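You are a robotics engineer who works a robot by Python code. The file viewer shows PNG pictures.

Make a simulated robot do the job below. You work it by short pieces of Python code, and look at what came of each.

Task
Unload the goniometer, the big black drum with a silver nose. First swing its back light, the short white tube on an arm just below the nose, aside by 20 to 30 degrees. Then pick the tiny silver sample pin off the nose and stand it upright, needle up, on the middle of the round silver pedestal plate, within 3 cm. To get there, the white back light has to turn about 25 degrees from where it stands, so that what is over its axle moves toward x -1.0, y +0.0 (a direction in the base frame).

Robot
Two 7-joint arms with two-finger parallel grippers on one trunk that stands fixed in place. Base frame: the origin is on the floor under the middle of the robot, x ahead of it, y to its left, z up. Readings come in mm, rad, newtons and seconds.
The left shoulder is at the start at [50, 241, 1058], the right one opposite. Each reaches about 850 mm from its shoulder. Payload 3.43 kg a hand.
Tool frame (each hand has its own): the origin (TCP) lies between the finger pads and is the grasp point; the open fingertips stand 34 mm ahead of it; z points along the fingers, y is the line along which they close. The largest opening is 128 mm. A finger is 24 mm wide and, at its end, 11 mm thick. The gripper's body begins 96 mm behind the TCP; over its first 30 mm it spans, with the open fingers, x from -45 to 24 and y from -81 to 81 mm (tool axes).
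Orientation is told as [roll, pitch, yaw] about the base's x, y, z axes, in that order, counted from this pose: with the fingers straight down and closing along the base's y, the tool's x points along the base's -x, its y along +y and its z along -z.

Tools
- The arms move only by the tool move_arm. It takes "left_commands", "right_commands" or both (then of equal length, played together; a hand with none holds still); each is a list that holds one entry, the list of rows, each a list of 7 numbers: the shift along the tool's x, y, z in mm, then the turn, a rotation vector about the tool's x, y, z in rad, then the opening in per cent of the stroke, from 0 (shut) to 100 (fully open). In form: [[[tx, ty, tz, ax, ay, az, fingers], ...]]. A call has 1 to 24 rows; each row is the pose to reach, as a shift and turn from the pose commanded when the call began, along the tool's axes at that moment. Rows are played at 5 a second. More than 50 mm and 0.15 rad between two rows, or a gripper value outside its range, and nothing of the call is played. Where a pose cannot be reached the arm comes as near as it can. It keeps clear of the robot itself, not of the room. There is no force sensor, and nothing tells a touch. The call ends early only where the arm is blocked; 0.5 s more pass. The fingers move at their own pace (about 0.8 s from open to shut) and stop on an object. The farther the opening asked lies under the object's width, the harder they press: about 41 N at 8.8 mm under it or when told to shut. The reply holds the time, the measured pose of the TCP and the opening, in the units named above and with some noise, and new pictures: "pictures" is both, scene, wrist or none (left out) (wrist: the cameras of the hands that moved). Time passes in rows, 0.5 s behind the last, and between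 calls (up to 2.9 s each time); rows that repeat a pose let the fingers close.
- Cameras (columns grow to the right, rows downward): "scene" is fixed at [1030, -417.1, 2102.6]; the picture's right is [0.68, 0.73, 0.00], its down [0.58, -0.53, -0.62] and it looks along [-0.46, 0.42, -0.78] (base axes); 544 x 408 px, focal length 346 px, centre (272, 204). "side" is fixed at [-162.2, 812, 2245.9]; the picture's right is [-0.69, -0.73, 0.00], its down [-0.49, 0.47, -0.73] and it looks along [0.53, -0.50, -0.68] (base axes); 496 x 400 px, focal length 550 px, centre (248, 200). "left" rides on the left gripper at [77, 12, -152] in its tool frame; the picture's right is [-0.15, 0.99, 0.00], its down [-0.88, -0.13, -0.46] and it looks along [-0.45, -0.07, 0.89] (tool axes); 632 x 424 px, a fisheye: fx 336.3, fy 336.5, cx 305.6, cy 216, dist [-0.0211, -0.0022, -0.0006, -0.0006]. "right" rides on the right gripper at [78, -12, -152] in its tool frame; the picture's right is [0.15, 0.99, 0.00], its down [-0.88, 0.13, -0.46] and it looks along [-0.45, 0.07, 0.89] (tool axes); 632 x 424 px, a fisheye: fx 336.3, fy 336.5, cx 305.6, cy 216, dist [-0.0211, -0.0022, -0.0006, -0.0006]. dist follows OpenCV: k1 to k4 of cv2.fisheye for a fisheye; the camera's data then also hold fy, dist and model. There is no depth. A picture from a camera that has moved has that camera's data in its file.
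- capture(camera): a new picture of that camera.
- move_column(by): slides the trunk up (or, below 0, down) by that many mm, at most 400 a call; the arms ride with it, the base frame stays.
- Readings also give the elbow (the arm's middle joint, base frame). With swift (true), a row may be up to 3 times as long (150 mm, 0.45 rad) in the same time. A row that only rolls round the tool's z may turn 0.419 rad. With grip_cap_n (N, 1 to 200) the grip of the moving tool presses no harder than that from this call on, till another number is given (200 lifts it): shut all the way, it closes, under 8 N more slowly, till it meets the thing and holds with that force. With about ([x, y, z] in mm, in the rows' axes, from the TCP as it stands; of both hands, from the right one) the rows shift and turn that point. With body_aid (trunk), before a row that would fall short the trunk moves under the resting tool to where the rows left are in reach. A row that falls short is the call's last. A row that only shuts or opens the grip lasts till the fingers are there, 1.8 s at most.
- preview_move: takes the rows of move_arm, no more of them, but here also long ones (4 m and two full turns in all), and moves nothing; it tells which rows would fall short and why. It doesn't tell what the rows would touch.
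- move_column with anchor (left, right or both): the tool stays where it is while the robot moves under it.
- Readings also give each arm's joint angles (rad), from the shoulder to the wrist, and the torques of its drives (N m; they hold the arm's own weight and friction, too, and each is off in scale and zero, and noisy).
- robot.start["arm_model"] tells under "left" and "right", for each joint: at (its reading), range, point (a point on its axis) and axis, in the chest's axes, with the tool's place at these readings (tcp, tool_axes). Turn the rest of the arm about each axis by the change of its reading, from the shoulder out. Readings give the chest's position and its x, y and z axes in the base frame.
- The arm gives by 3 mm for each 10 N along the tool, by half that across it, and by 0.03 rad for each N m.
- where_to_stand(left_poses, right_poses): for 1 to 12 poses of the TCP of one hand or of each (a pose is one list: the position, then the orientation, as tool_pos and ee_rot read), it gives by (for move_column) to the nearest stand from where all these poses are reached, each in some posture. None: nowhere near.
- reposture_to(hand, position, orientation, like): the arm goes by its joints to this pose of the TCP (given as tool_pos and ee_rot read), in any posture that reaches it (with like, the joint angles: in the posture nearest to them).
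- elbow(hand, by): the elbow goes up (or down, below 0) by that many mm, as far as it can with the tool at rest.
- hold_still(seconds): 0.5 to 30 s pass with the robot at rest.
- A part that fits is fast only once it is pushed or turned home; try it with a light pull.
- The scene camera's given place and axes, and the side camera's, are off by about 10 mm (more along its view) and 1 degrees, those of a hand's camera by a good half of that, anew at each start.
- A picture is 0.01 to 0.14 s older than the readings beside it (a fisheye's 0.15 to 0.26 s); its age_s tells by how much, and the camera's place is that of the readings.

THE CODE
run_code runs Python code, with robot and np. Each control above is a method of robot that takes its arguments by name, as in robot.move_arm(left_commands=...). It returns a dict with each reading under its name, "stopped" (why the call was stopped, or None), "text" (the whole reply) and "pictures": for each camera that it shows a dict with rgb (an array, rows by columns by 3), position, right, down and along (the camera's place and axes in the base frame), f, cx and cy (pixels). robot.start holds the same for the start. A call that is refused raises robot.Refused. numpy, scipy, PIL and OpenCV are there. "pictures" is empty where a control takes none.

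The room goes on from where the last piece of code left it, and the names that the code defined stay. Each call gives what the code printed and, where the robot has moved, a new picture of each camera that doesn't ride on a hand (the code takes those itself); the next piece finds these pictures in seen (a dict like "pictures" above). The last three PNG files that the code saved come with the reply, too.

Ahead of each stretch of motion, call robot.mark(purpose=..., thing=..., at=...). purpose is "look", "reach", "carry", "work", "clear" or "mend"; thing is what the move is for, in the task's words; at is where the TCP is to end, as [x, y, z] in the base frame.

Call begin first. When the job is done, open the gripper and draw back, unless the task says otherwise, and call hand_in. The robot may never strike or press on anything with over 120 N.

Request:
begin()

```text
The code runs in /workdir/runs/start0.
clock: 0.0
left_tool_pos: [405.3, 242.9, 1243.3]
left_ee_rot: [0.0, -0.001, -0.003]
left_width: 128.0
left_joint angles: [2.827, 0.328, -2.471, 1.021, -0.497, 2.011, -2.765]
left_joint torques: [11.53, -1.12, 2.54, -3.31, 0.04, -0.07, 0.06]
left_elbow: [156.0, 329.0, 1336.7]
right_tool_pos: [405.9, -241.5, 1063.4]
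right_ee_rot: [0.001, 0.001, -0.001]
right_width: 128.0
right_joint angles: [2.054, 0.834, -1.419, 1.712, -1.141, 2.011, -2.138]
right_joint torques: [10.68, -2.02, 5.62, -1.29, -0.03, -0.03, -0.02]
right_elbow: [243.9, -457.0, 1166.9]
trunk travel left (down, up): [-229.0, 172.0]
chest position: [0.1, -1.4, 1056.9]
chest axes: [[1.0, 0.0, 0.0], [0.0, 1.0, 0.0], [0.0, 0.0, 1.0]]
at 0 s; pictures: scene, side
```

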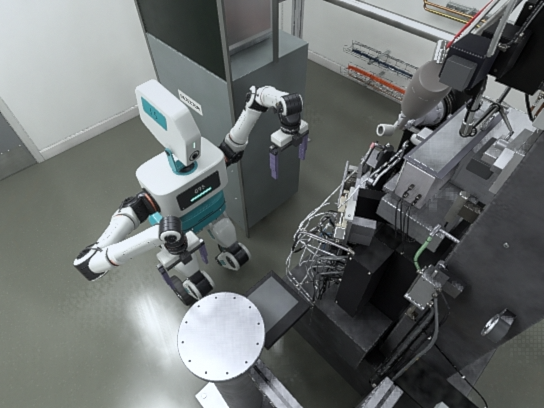

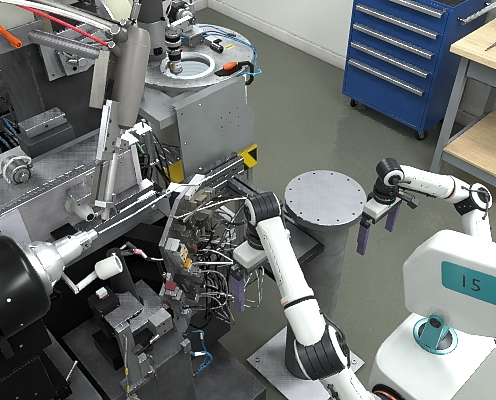

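```python
from PIL import Image
import cv2, os
print(robot.start.keys())
print(robot.start['text'] if 'text' in robot.start else '')
P={}
for c in ['scene','side','left','right']:
    r=robot.capture(camera=c)
    p=r['pictures'][c]; P[c]=p
    print(c,{k:v for k,v in p.items() if k!='rgb'}, p['rgb'].shape)
def save(name,rgb,s=2,box=None):
    if box is not None:
        rgb=rgb[box[1]:box[3],box[0]:box[2]]
    im=cv2.resize(rgb,None,fx=s,fy=s,interpolation=cv2.INTER_CUBIC)
    Image.fromarray(im).save(name)
save('side.png',P['side']['rgb'],3)
save('left.png',P['left']['rgb'],2)
save('scene.png',P['scene']['rgb'],3)
print(robot.start['arm_model'])
```

```text
dict_keys(['stopped', 'text', 'clock', 'left_tool_pos', 'left_ee_rot', 'left_width', 'left_joint angles', 'left_joint torques', 'left_elbow', 'right_tool_pos', 'right_ee_rot', 'right_width', 'right_joint angles', 'right_joint torques', 'right_elbow', 'trunk travel left (down, up)', 'chest position', 'chest axes', 'pictures', 'arm_model'])
clock: 0.0
left_tool_pos: [405.3, 242.9, 1243.3]
left_ee_rot: [0.0, -0.001, -0.003]
left_width: 128.0
left_joint angles: [2.827, 0.328, -2.471, 1.021, -0.497, 2.011, -2.765]
left_joint torques: [11.53, -1.12, 2.54, -3.31, 0.04, -0.07, 0.06]
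left_elbow: [156.0, 329.0, 1336.7]
right_tool_pos: [405.9, -241.5, 1063.4]
right_ee_rot: [0.001, 0.001, -0.001]
right_width: 128.0
right_joint angles: [2.054, 0.834, -1.419, 1.712, -1.141, 2.011, -2.138]
right_joint torques: [10.68, -2.02, 5.62, -1.29, -0.03, -0.03, -0.02]
right_elbow: [243.9, -457.0, 1166.9]
trunk travel left (down, up): [-229.0, 172.0]
chest position: [0.1, -1.4, 1056.9]
chest axes: [[1.0, 0.0, 0.0], [0.0, 1.0, 0.0], [0.0, 0.0, 1.0]]
scene {'position': array([1030. , -417.1, 2102.6]), 'right': array([0.6782, 0.7349, 0.    ]), 'down': array([ 0.5754, -0.531 , -0.6221]), 'along': array([-0.4572,  0.4219, -0.7829]), 'f': 346.1, 'cx': 272.0, 'cy': 204.0, 'age_s': 0.098} (408, 544, 3)
side {'position': array([-162.2,  812. , 2245.9]), 'right': array([-0.6856, -0.728 ,  0.    ]), 'down': array([-0.4945,  0.4657, -0.7339]), 'along': array([ 0.5342, -0.5031, -0.6793]), 'f': 549.5, 'cx': 248.0, 'cy': 200.0, 'age_s': 0.111} (400, 496, 3)
left {'position': array([ 327.2,  251.2, 1396.8]), 'right': array([ 1.461e-01,  9.892e-01, -9.000e-04]), 'down': array([ 0.8802, -0.1296,  0.4565]), 'along': array([ 0.4516, -0.0675, -0.8896]), 'f': 336.3, 'cx': 305.6, 'cy': 216.0, 'fy': 336.5, 'dist': array([-0.0211, -0.0022, -0.0006, -0.0006]), 'model': 'fisheye', 'age_s': 0.173} (424, 632, 3)
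right {'position': array([ 327.1, -251.7, 1214.9]), 'right': array([-1.459e-01,  9.893e-01,  8.000e-04]), 'down': array([0.8804, 0.1293, 0.4563]), 'along': array([ 0.4513,  0.0673, -0.8898]), 'f': 336.3, 'cx': 305.6, 'cy': 216.0, 'fy': 336.5, 'dist': array([-0.0211, -0.0022, -0.0006, -0.0006]), 'model': 'fisheye', 'age_s': 0.195} (424, 632, 3)
{'left': {'at': [2.82831, 0.32847, -2.47191, 1.02189, -0.49759, 2.00992, -2.7646], 'range': [[-1.15192, 2.96706], [-0.40143, 2.56563], [-2.56563, 2.56563], [0.03491, 2.51327], [-2.86234, 2.86234], [-2.00713, 2.00713], [-3.00197, 3.00197]], 'point': [[50.0, 176.8, 0.0], [50.0, 241.2, 0.0], [77.1, 271.2, 83.7], [156.6, 329.4, 278.1], [233.9, 309.1, 334.9], [405.5, 241.2, 421.9], [405.6, 241.2, 366.9]], 'axis': [[0.0, -1.0, 0.0], [-0.9513, 0.0, 0.3082], [-0.2918, -0.3226, -0.9004], [0.5125, 0.7421, -0.432], [-0.8412, 0.3328, -0.4262], [0.368, 0.9298, -0.0002], [-0.001, 0.0006, 1.0]], 'slides': [False, False, False, False, False, False, False], 'tcp': [405.7, 241.1, 185.9], 'tool_axes': [[-1.0, -0.0001, -0.001], [-0.0001, 1.0, -0.0006], [0.001, -0.0006, -1.0]]}, 'right': {'at': [2.05478, 0.83357, -1.41878, 1.71217, -1.14145, 2.00992, -2.13873], 'range': [[-1.15192, 2.96706], [-0.40143, 2.56563], [-2.56563, 2.56563], [0.03491, 2.51327], [-2.86234, 2.86234], [-2.00713, 2.00713], [-3.00197, 3.00197]], 'point': [[50.0, -176.7, 0.0], [50.0, -241.1, 0.0], [105.3, -310.0, 29.1], [246.0, -457.4, 106.4], [306.2, -397.0, 154.8], [405.7, -241.5, 241.7], [405.7, -241.4, 186.7]], 'axis': [[0.0, -1.0, 0.0], [0.4652, 0.0, -0.8852], [0.5951, -0.7403, 0.3128], [-0.5591, -0.1018, 0.8228], [0.4877, 0.7622, 0.4257], [-0.8424, 0.5389, 0.0002], [0.0001, 0.0006, -1.0]], 'slides': [False, False, False, False, False, False, False], 'tcp': [405.8, -241.3, 5.7],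 'tool_axes': [[-1.0, 0.0012, -0.0001], [0.0012, 1.0, 0.0006], [0.0001, 0.0006, -1.0]]}}
at 0 s; pictures: side.png, left.png, scene.png
```

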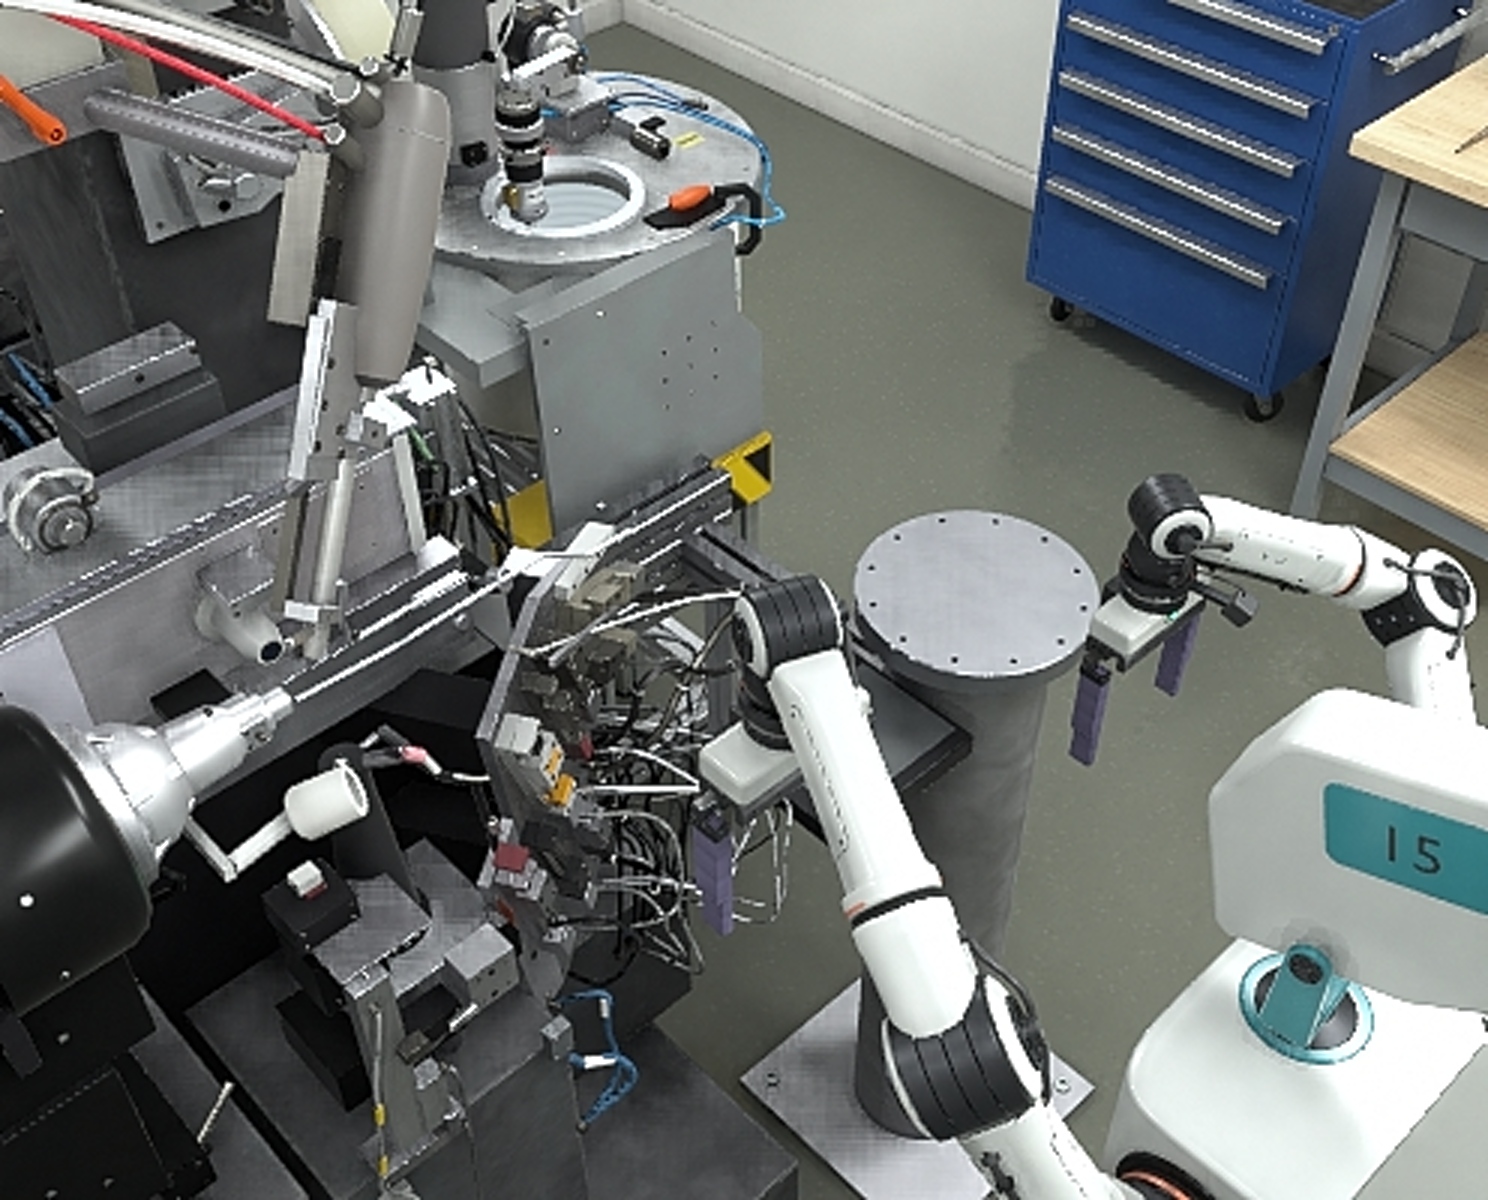

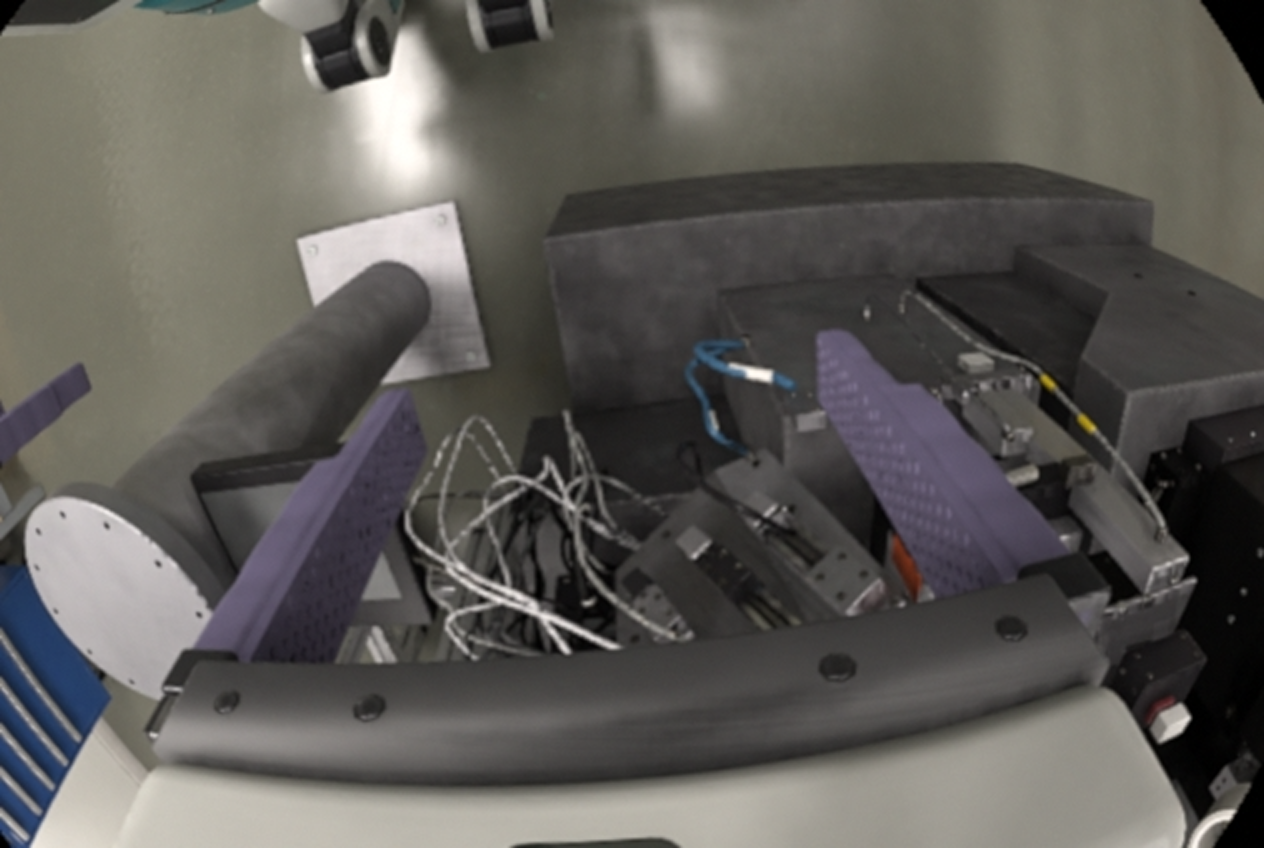

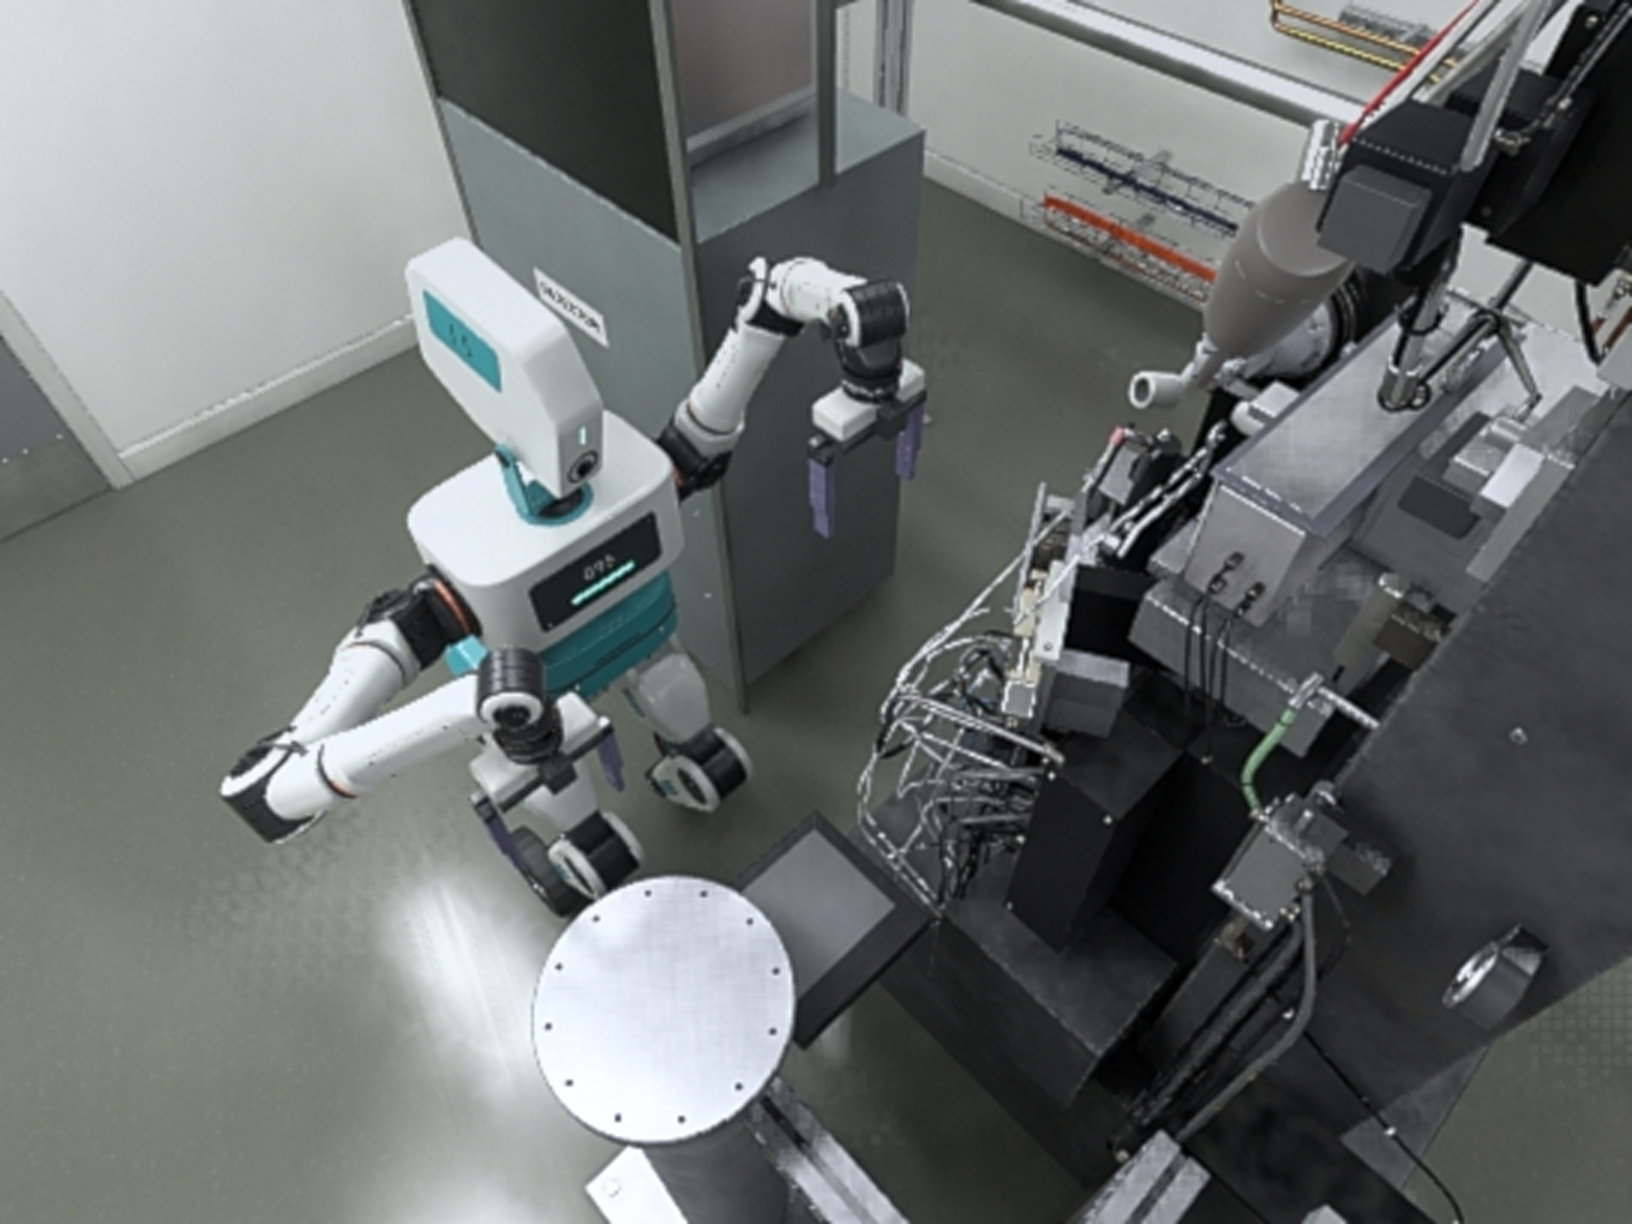

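```python
def avg(c,n=8):
    acc=[]
    for i in range(n):
        p=robot.capture(camera=c)['pictures'][c]; acc.append(p['rgb'].astype(float))
    p=dict(p); p['rgb']=np.mean(acc,0).round().astype(np.uint8); return p
for c in ['scene','side','left','right']: P[c]=avg(c)
def crop(name,rgb,box,s=8,grid=10):
    im=cv2.resize(rgb[box[1]:box[3],box[0]:box[2]],None,fx=s,fy=s,interpolation=cv2.INTER_LANCZOS4).copy()
    if grid:
        for x in range((box[0]//grid+1)*grid,box[2],grid):
            X=int((x-box[0]+.5)*s); cv2.line(im,(X,0),(X,8),(255,255,0),1); cv2.putText(im,str(x),(X-12,20),0,.4,(255,255,0),1)
        for y in range((box[1]//grid+1)*grid,box[3],grid):
            Y=int((y-box[1]+.5)*s); cv2.line(im,(0,Y),(8,Y),(255,255,0),1); cv2.putText(im,str(y),(10,Y+4),0,.4,(255,255,0),1)
    Image.fromarray(im).save(name)
crop('a.png',P['side']['rgb'],(20,180,170,320),8)
crop('b.png',P['scene']['rgb'],(350,80,470,190),10)
save('right.png',P['right']['rgb'],2)
```

```text
at 0 s; pictures: a.png, b.png, right.png
```

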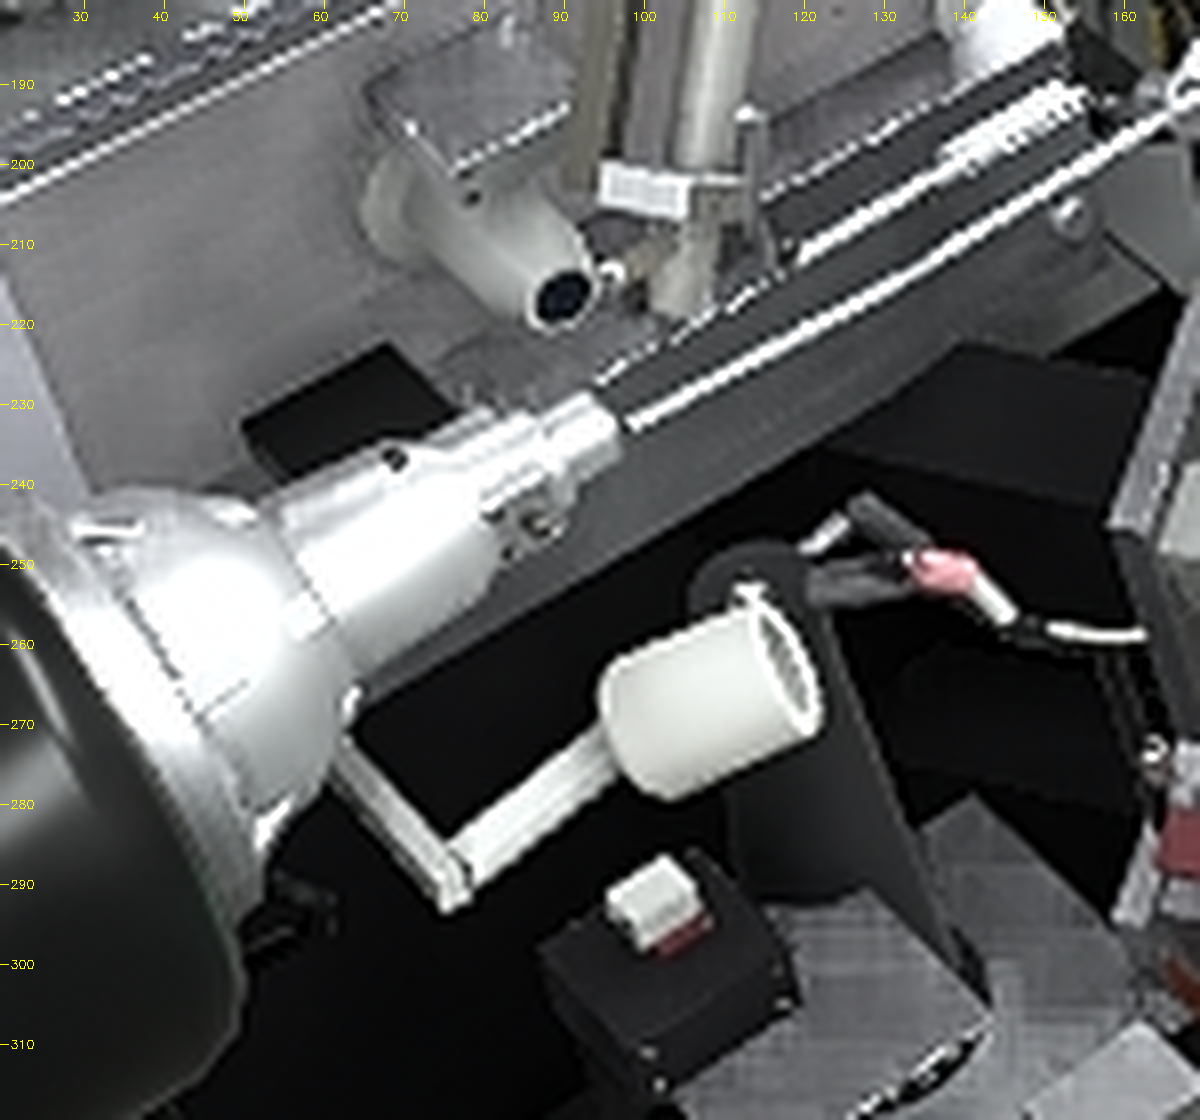

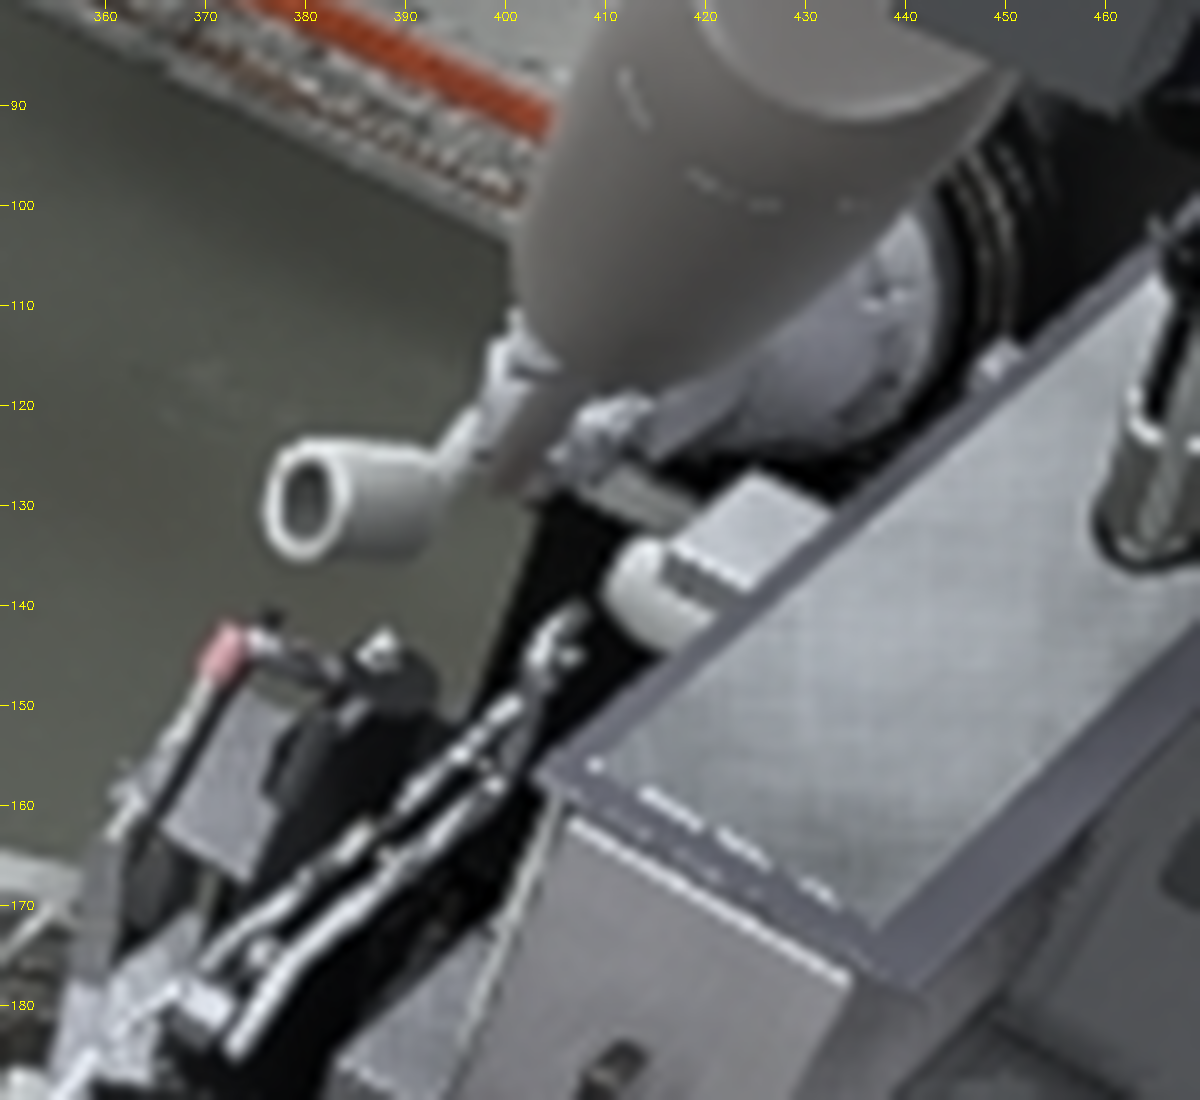

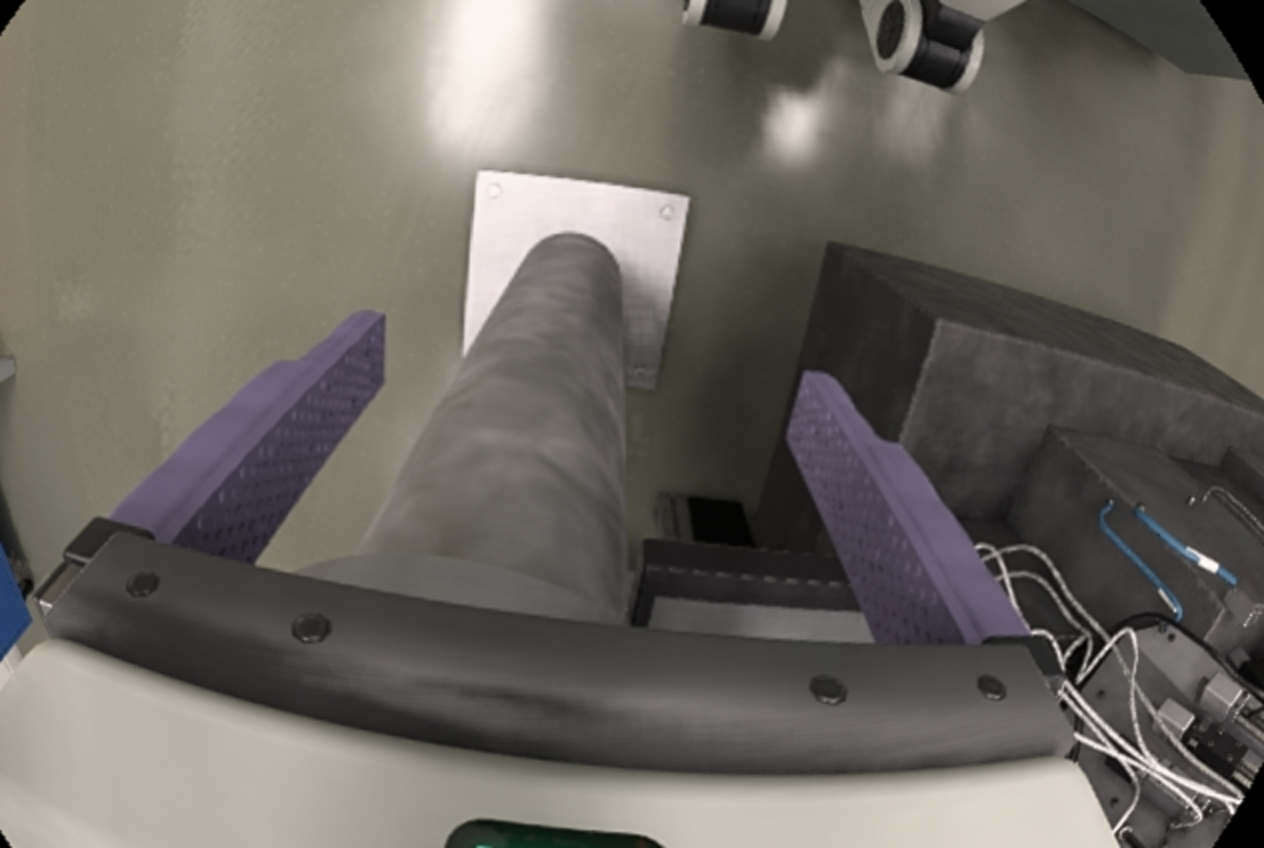

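```python
from scipy.spatial.transform import Rotation as Rot
from scipy.optimize import least_squares
def ray(p,u,v):
    if p.get('model')=='fisheye':
        x=(u-p['cx'])/p['f']; y=(v-p['cy'])/p['fy']; td=np.hypot(x,y); k=p['dist']; t=td
        for i in range(20): t=td/(1+k[0]*t**2+k[1]*t**4+k[2]*t**6+k[3]*t**8)
        d=np.array([x/td*np.sin(t),y/td*np.sin(t),np.cos(t)]) if td>1e-9 else np.array([0,0,1.])
    else:
        d=np.array([(u-p['cx'])/p['f'],(v-p['cy'])/p['f'],1]); d/=np.linalg.norm(d)
    return np.array(p['position'],float), d[0]*np.array(p['right'])+d[1]*np.array(p['down'])+d[2]*np.array(p['along'])
def proj(p,X):
    X=np.asarray(X,float); d=X-np.array(p['position']); x=d@np.array(p['right']); y=d@np.array(p['down']); z=d@np.array(p['along'])
    if p.get('model')=='fisheye':
        r=np.hypot(x,y); t=np.arctan2(r,z); k=p['dist']; td=t*(1+k[0]*t**2+k[1]*t**4+k[2]*t**6+k[3]*t**8)
        return np.stack([p['cx']+p['f']*td*x/np.maximum(r,1e-9),p['cy']+p['fy']*td*y/np.maximum(r,1e-9)],-1)
    return np.stack([p['cx']+p['f']*x/z,p['cy']+p['f']*y/z],-1)
def tri(obs):
    A=np.zeros((3,3));b=np.zeros(3);rs=[]
    for p,u,v in obs:
        o,d=ray(p,u,v); d=d/np.linalg.norm(d); M=np.eye(3)-np.outer(d,d); A+=M; b+=M@o; rs.append((o,M))
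    X=np.linalg.solve(A,b); return X.round(1),[round(float(np.linalg.norm(M@(X-o))),1) for o,M in rs]
def onplane(p,u,v,ax,val):
    o,d=ray(p,u,v); return (o+d*(val-o[ax])/d[ax]).round(1)
S,D=P['scene'],P['side']
print('tube mouth',tri([(S,380,129.3),(D,117.5,263)]))
print('plate',tri([(S,221,336.5),(D,325,197.5)]))
print('pink',tri([(S,371.5,144.5),(D,137,250.5)]))
print('screw',tri([(S,387,144),(D,113,253.5)]))
for n,X in dict(L1=[405.3,242.9+69,1209],L2=[405.3,242.9-69,1209],R1=[405.9,-241.5+69,1029],R2=[405.9,-241.5-69,1029]).items():
    print(n,proj(S,X).round(1),proj(D,X).round(1))
crop('a.png',D['rgb'],(270,150,420,270),8)
crop('b.png',S['rgb'],(150,220,290,390),7)
crop('c.png',S['rgb'],(240,80,340,190),9)
```

```text
tube mouth (array([ 596.1,  483.4, 1340.7]), [0.9, 0.9])
plate (array([ 657.9, -303.6,  995.6]), [9.1, 9.1])
pink (array([ 613.2,  422.9, 1320.6]), [1.9, 1.9])
screw (array([ 645.3,  466.3, 1317.6]), [1.7, 1.7])
L1 [302. 153.] [237.1 308. ]
L2 [275.  171.1] [279.2 275.8]
R1 [203.4 254.4] [358.6 252. ]
R2 [170.  278.5] [386.7 229. ]
at 0 s; pictures: a.png, b.png, c.png
```

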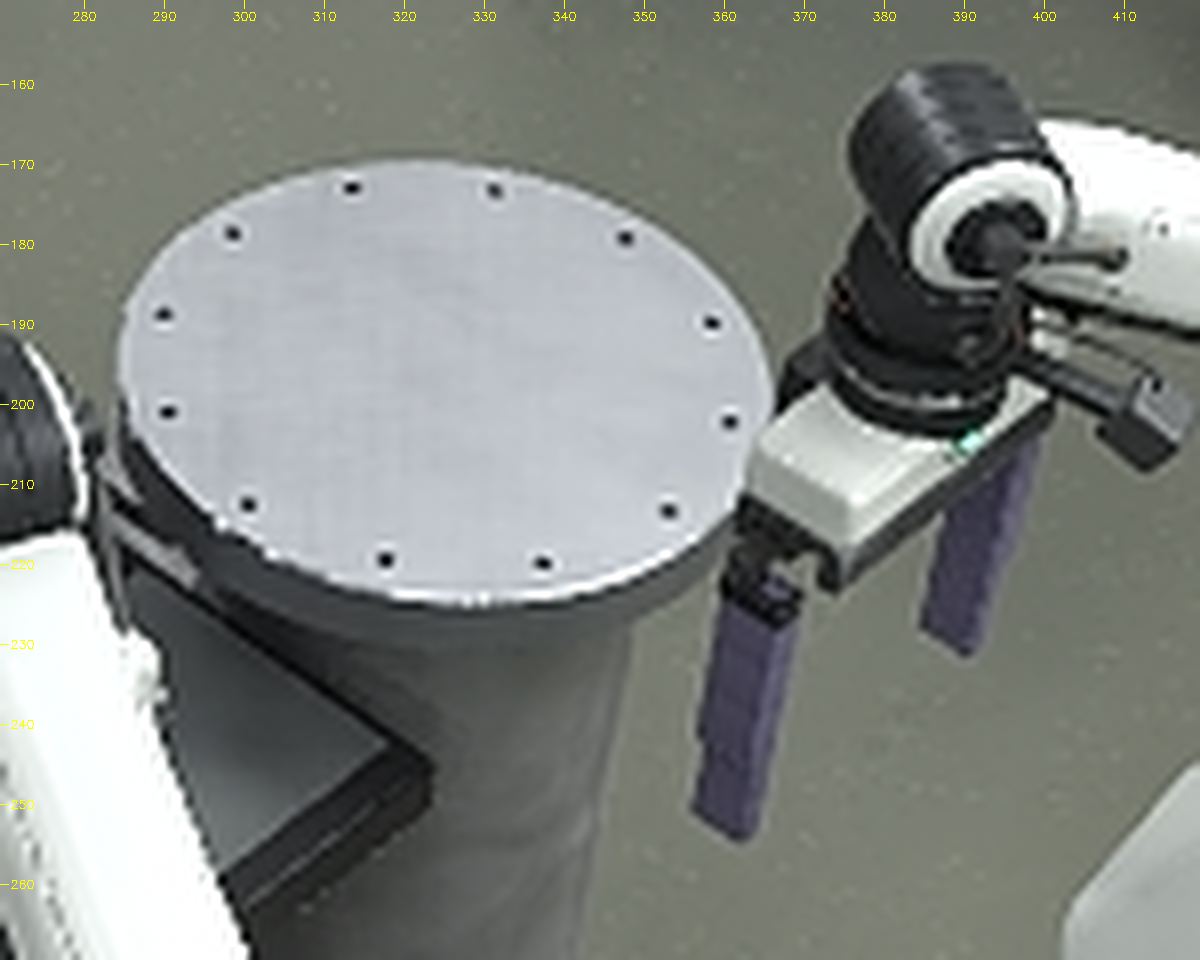

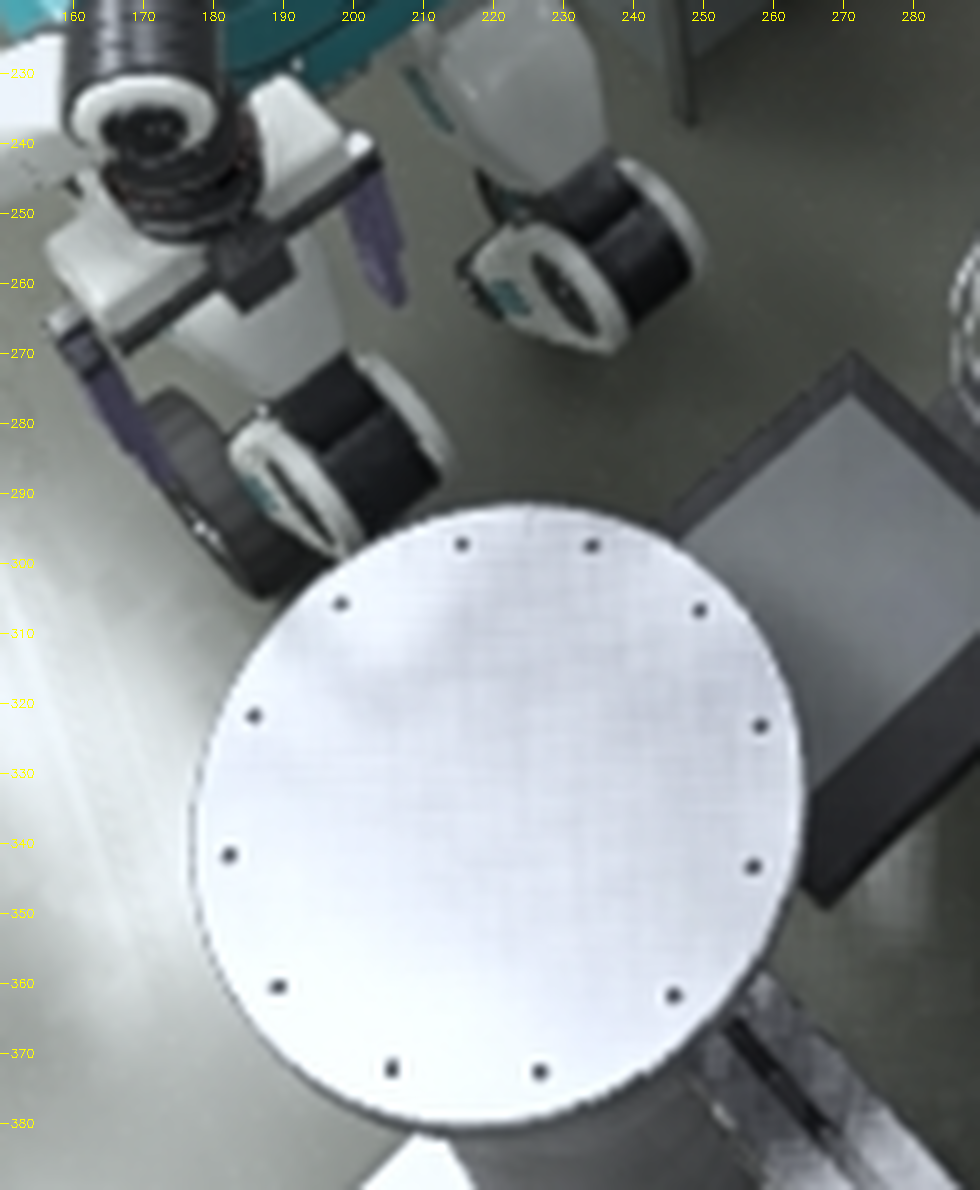

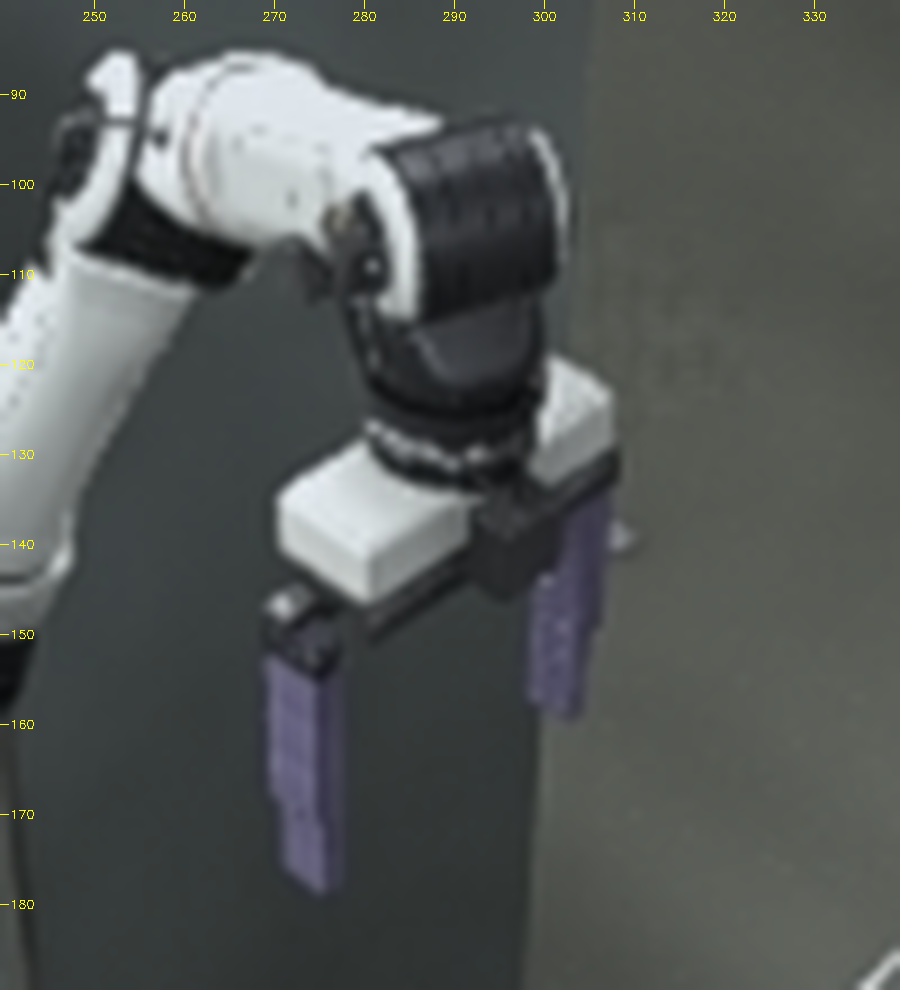

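```python
crop('a.png',P['left']['rgb'],(0,230,130,360),8)
crop('b.png',D['rgb'],(215,240,295,330),10)
crop('c.png',P['left']['rgb'],(520,290,632,424),8)
hs=[(215.5,297.2),(234.1,297.5),(249.5,306.7),(258.2,323.2),(257.1,343.3),(245.8,361.7),(226.7,372.7),(205.5,372.2),(189.2,360.5),(182.3,341.7),(185.8,321.8),(198.2,305.7)]
hd=[(313.5,173),(331.3,173.3),(347.7,179.2),(358.5,189.8),(360.7,202.2),(353,213.3),(337.4,219.8),(317.7,219.4),(300.5,212.4),(290.5,201),(290,188.7),(298.6,178.6)]
for p,h in ((S,hs),(D,hd)):
    X=np.array([onplane(p,u,v,2,1000) for u,v in h]); c=X.mean(0)
    print(c, np.linalg.norm(X-c,axis=1).round(0), np.degrees(np.arctan2(X[:,1]-c[1],X[:,0]-c[0])).round(0))
```

```text
[ 655.61666667 -290.66666667 1000.        ] [120. 120. 120. 120. 120. 120. 120. 120. 120. 120. 120. 120.] [ 151.  121.   91.   61.   31.    1.  -29.  -59.  -89. -119. -149. -179.]
[ 656.95 -315.15 1000.  ] [120. 120. 121. 121. 120. 120. 120. 120. 121. 121. 120. 120.] [ -30.  -60.  -90. -120. -150. -180.  150.  120.   90.   60.   31.    0.]
at 0 s; pictures: a.png, b.png, c.png
```

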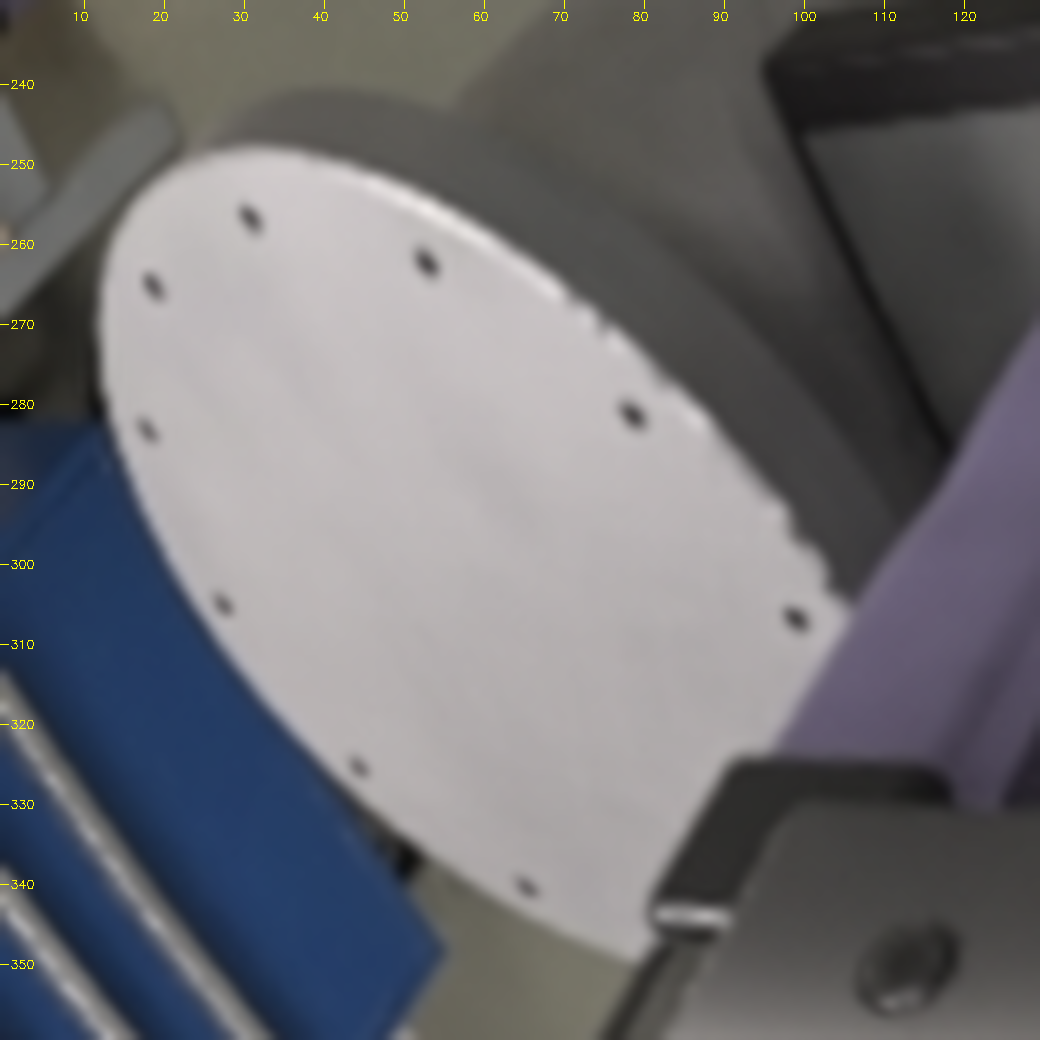

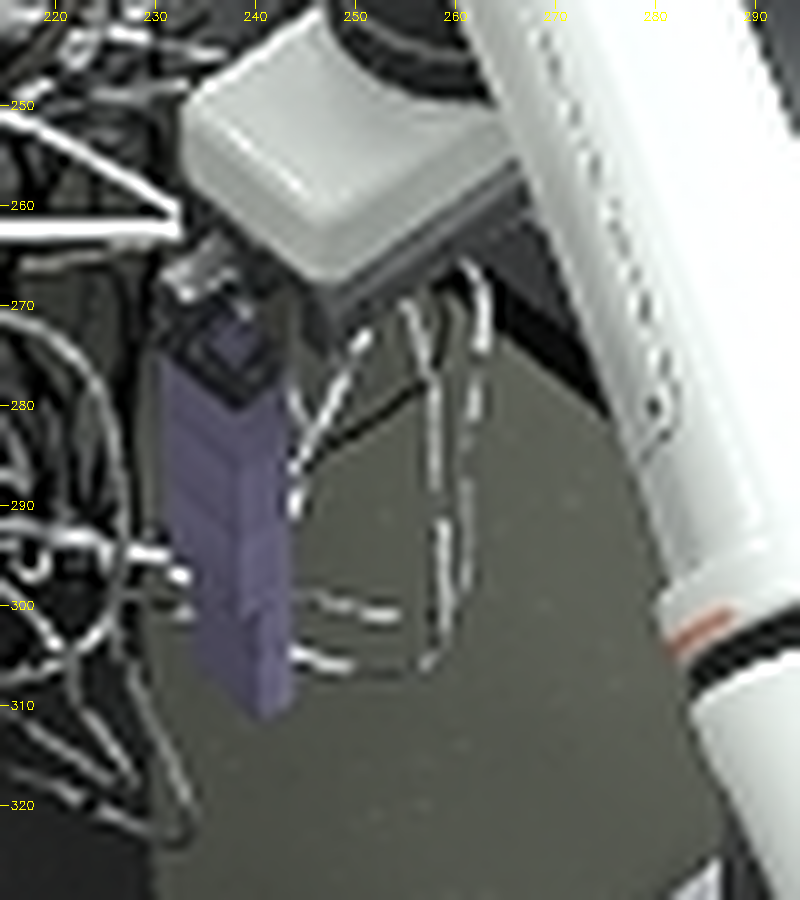

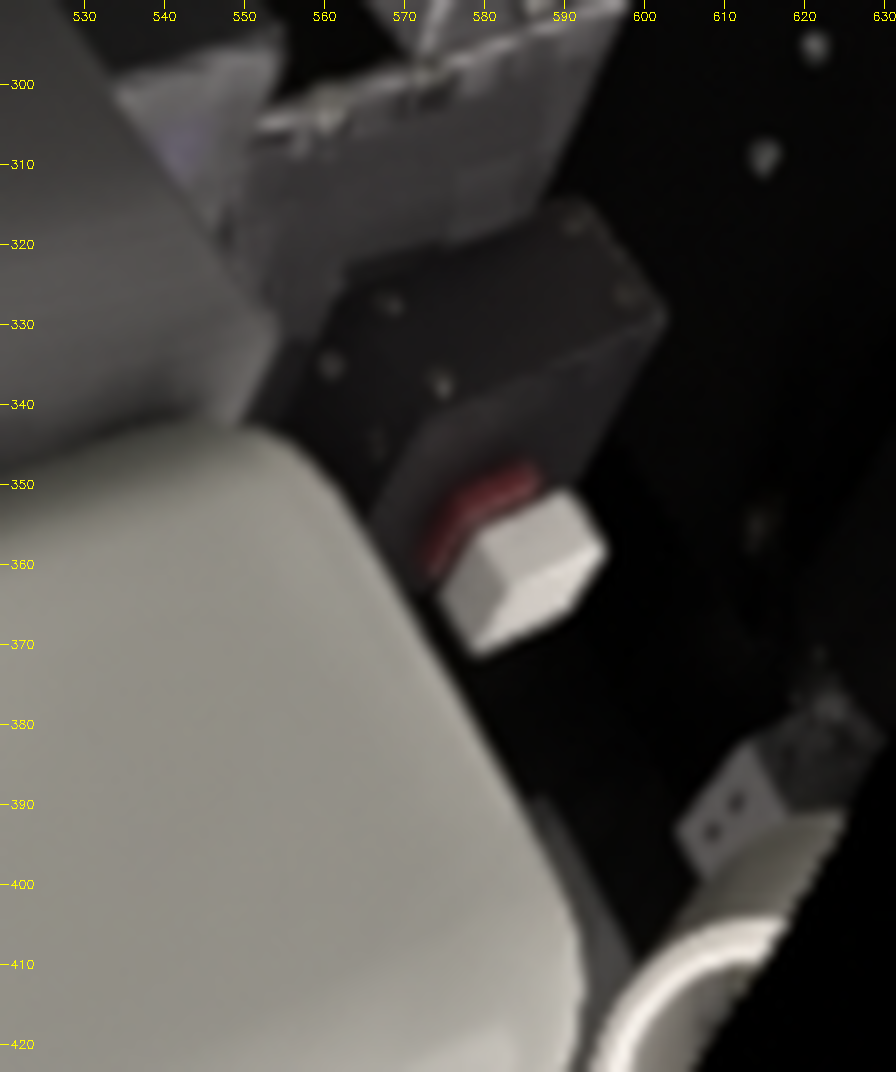

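```python
R0=np.diag([-1.,1,-1])
def toolR(rpy): return Rot.from_euler('xyz',rpy).as_matrix()@R0
def rpyof(R): return Rot.from_matrix(R@R0.T).as_euler('xyz')
def corr(p,e):
    # e: shift (camera axes, mm) and turn (camera axes, rad)
    C=np.array([p['right'],p['down'],p['along']],float).T
    U,_,Vt=np.linalg.svd(C); C=U@Vt
    q=dict(p); q['position']=np.array(p['position'])+C@e[:3]; C2=C@Rot.from_rotvec(e[3:]).as_matrix()
    q['right'],q['down'],q['along']=C2.T; return q
L0=P['left'];Rr0=P['right']
hl=[(99,306.8),(78.6,281.3),(52.8,262.4),(30.8,256.8),(18.6,265.2),(18,283.2),(27.4,305),(44.4,325.4),(65.3,340.3)]
X=np.array([onplane(L0,u,v,2,1000) for u,v in hl]); print(X, np.degrees(np.arctan2(X[:,1]+303,X[:,0]-657)).round())
crop('a.png',L0['rgb'],(140,90,260,230),8)
crop('b.png',Rr0['rgb'],(160,70,430,220),5)
crop('c.png',L0['rgb'],(390,150,480,240),10)
st=robot.start
for n,p in (('left',L0),('right',Rr0)):
    R=toolR(st[n+'_ee_rot']); t=np.array(st[n+'_tool_pos'])
    for sy in (-1,1):
        for x in (-12,12):
            print(n,sy,x,proj(p,t+R@[x,sy*64,34]).round(1),proj(p,t+R@[x,sy*75,34]).round(1))
```

```text
[[ 663.9 -197.9 1000. ]
 [ 601.8 -214.6 1000. ]
 [ 556.2 -261.  1000. ]
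 [ 539.  -324.  1000. ]
 [ 555.4 -386.8 1000. ]
 [ 601.  -431.6 1000. ]
 [ 663.4 -448.  1000. ]
 [ 725.7 -430.8 1000. ]
 [ 770.8 -384.9 1000. ]] [  86.  122.  157. -170. -140. -114.  -87.  -62.  -36.]
left -1 -12 [215.7 220.6] [200.3 222.6]
left -1 12 [206.1 186.6] [190.3 189.3]
left 1 -12 [414.1 194.9] [430.2 192.9]
left 1 12 [413.5 158.8] [430.3 157.1]
right -1 -12 [199.1 197.1] [182.8 195. ]
right -1 12 [199.9 160.8] [182.9 159. ]
right 1 -12 [398.6 223.7] [414.  225.8]
right 1 12 [408.6 189.8] [424.4 192.5]
at 0 s; pictures: a.png, b.png, c.png
```

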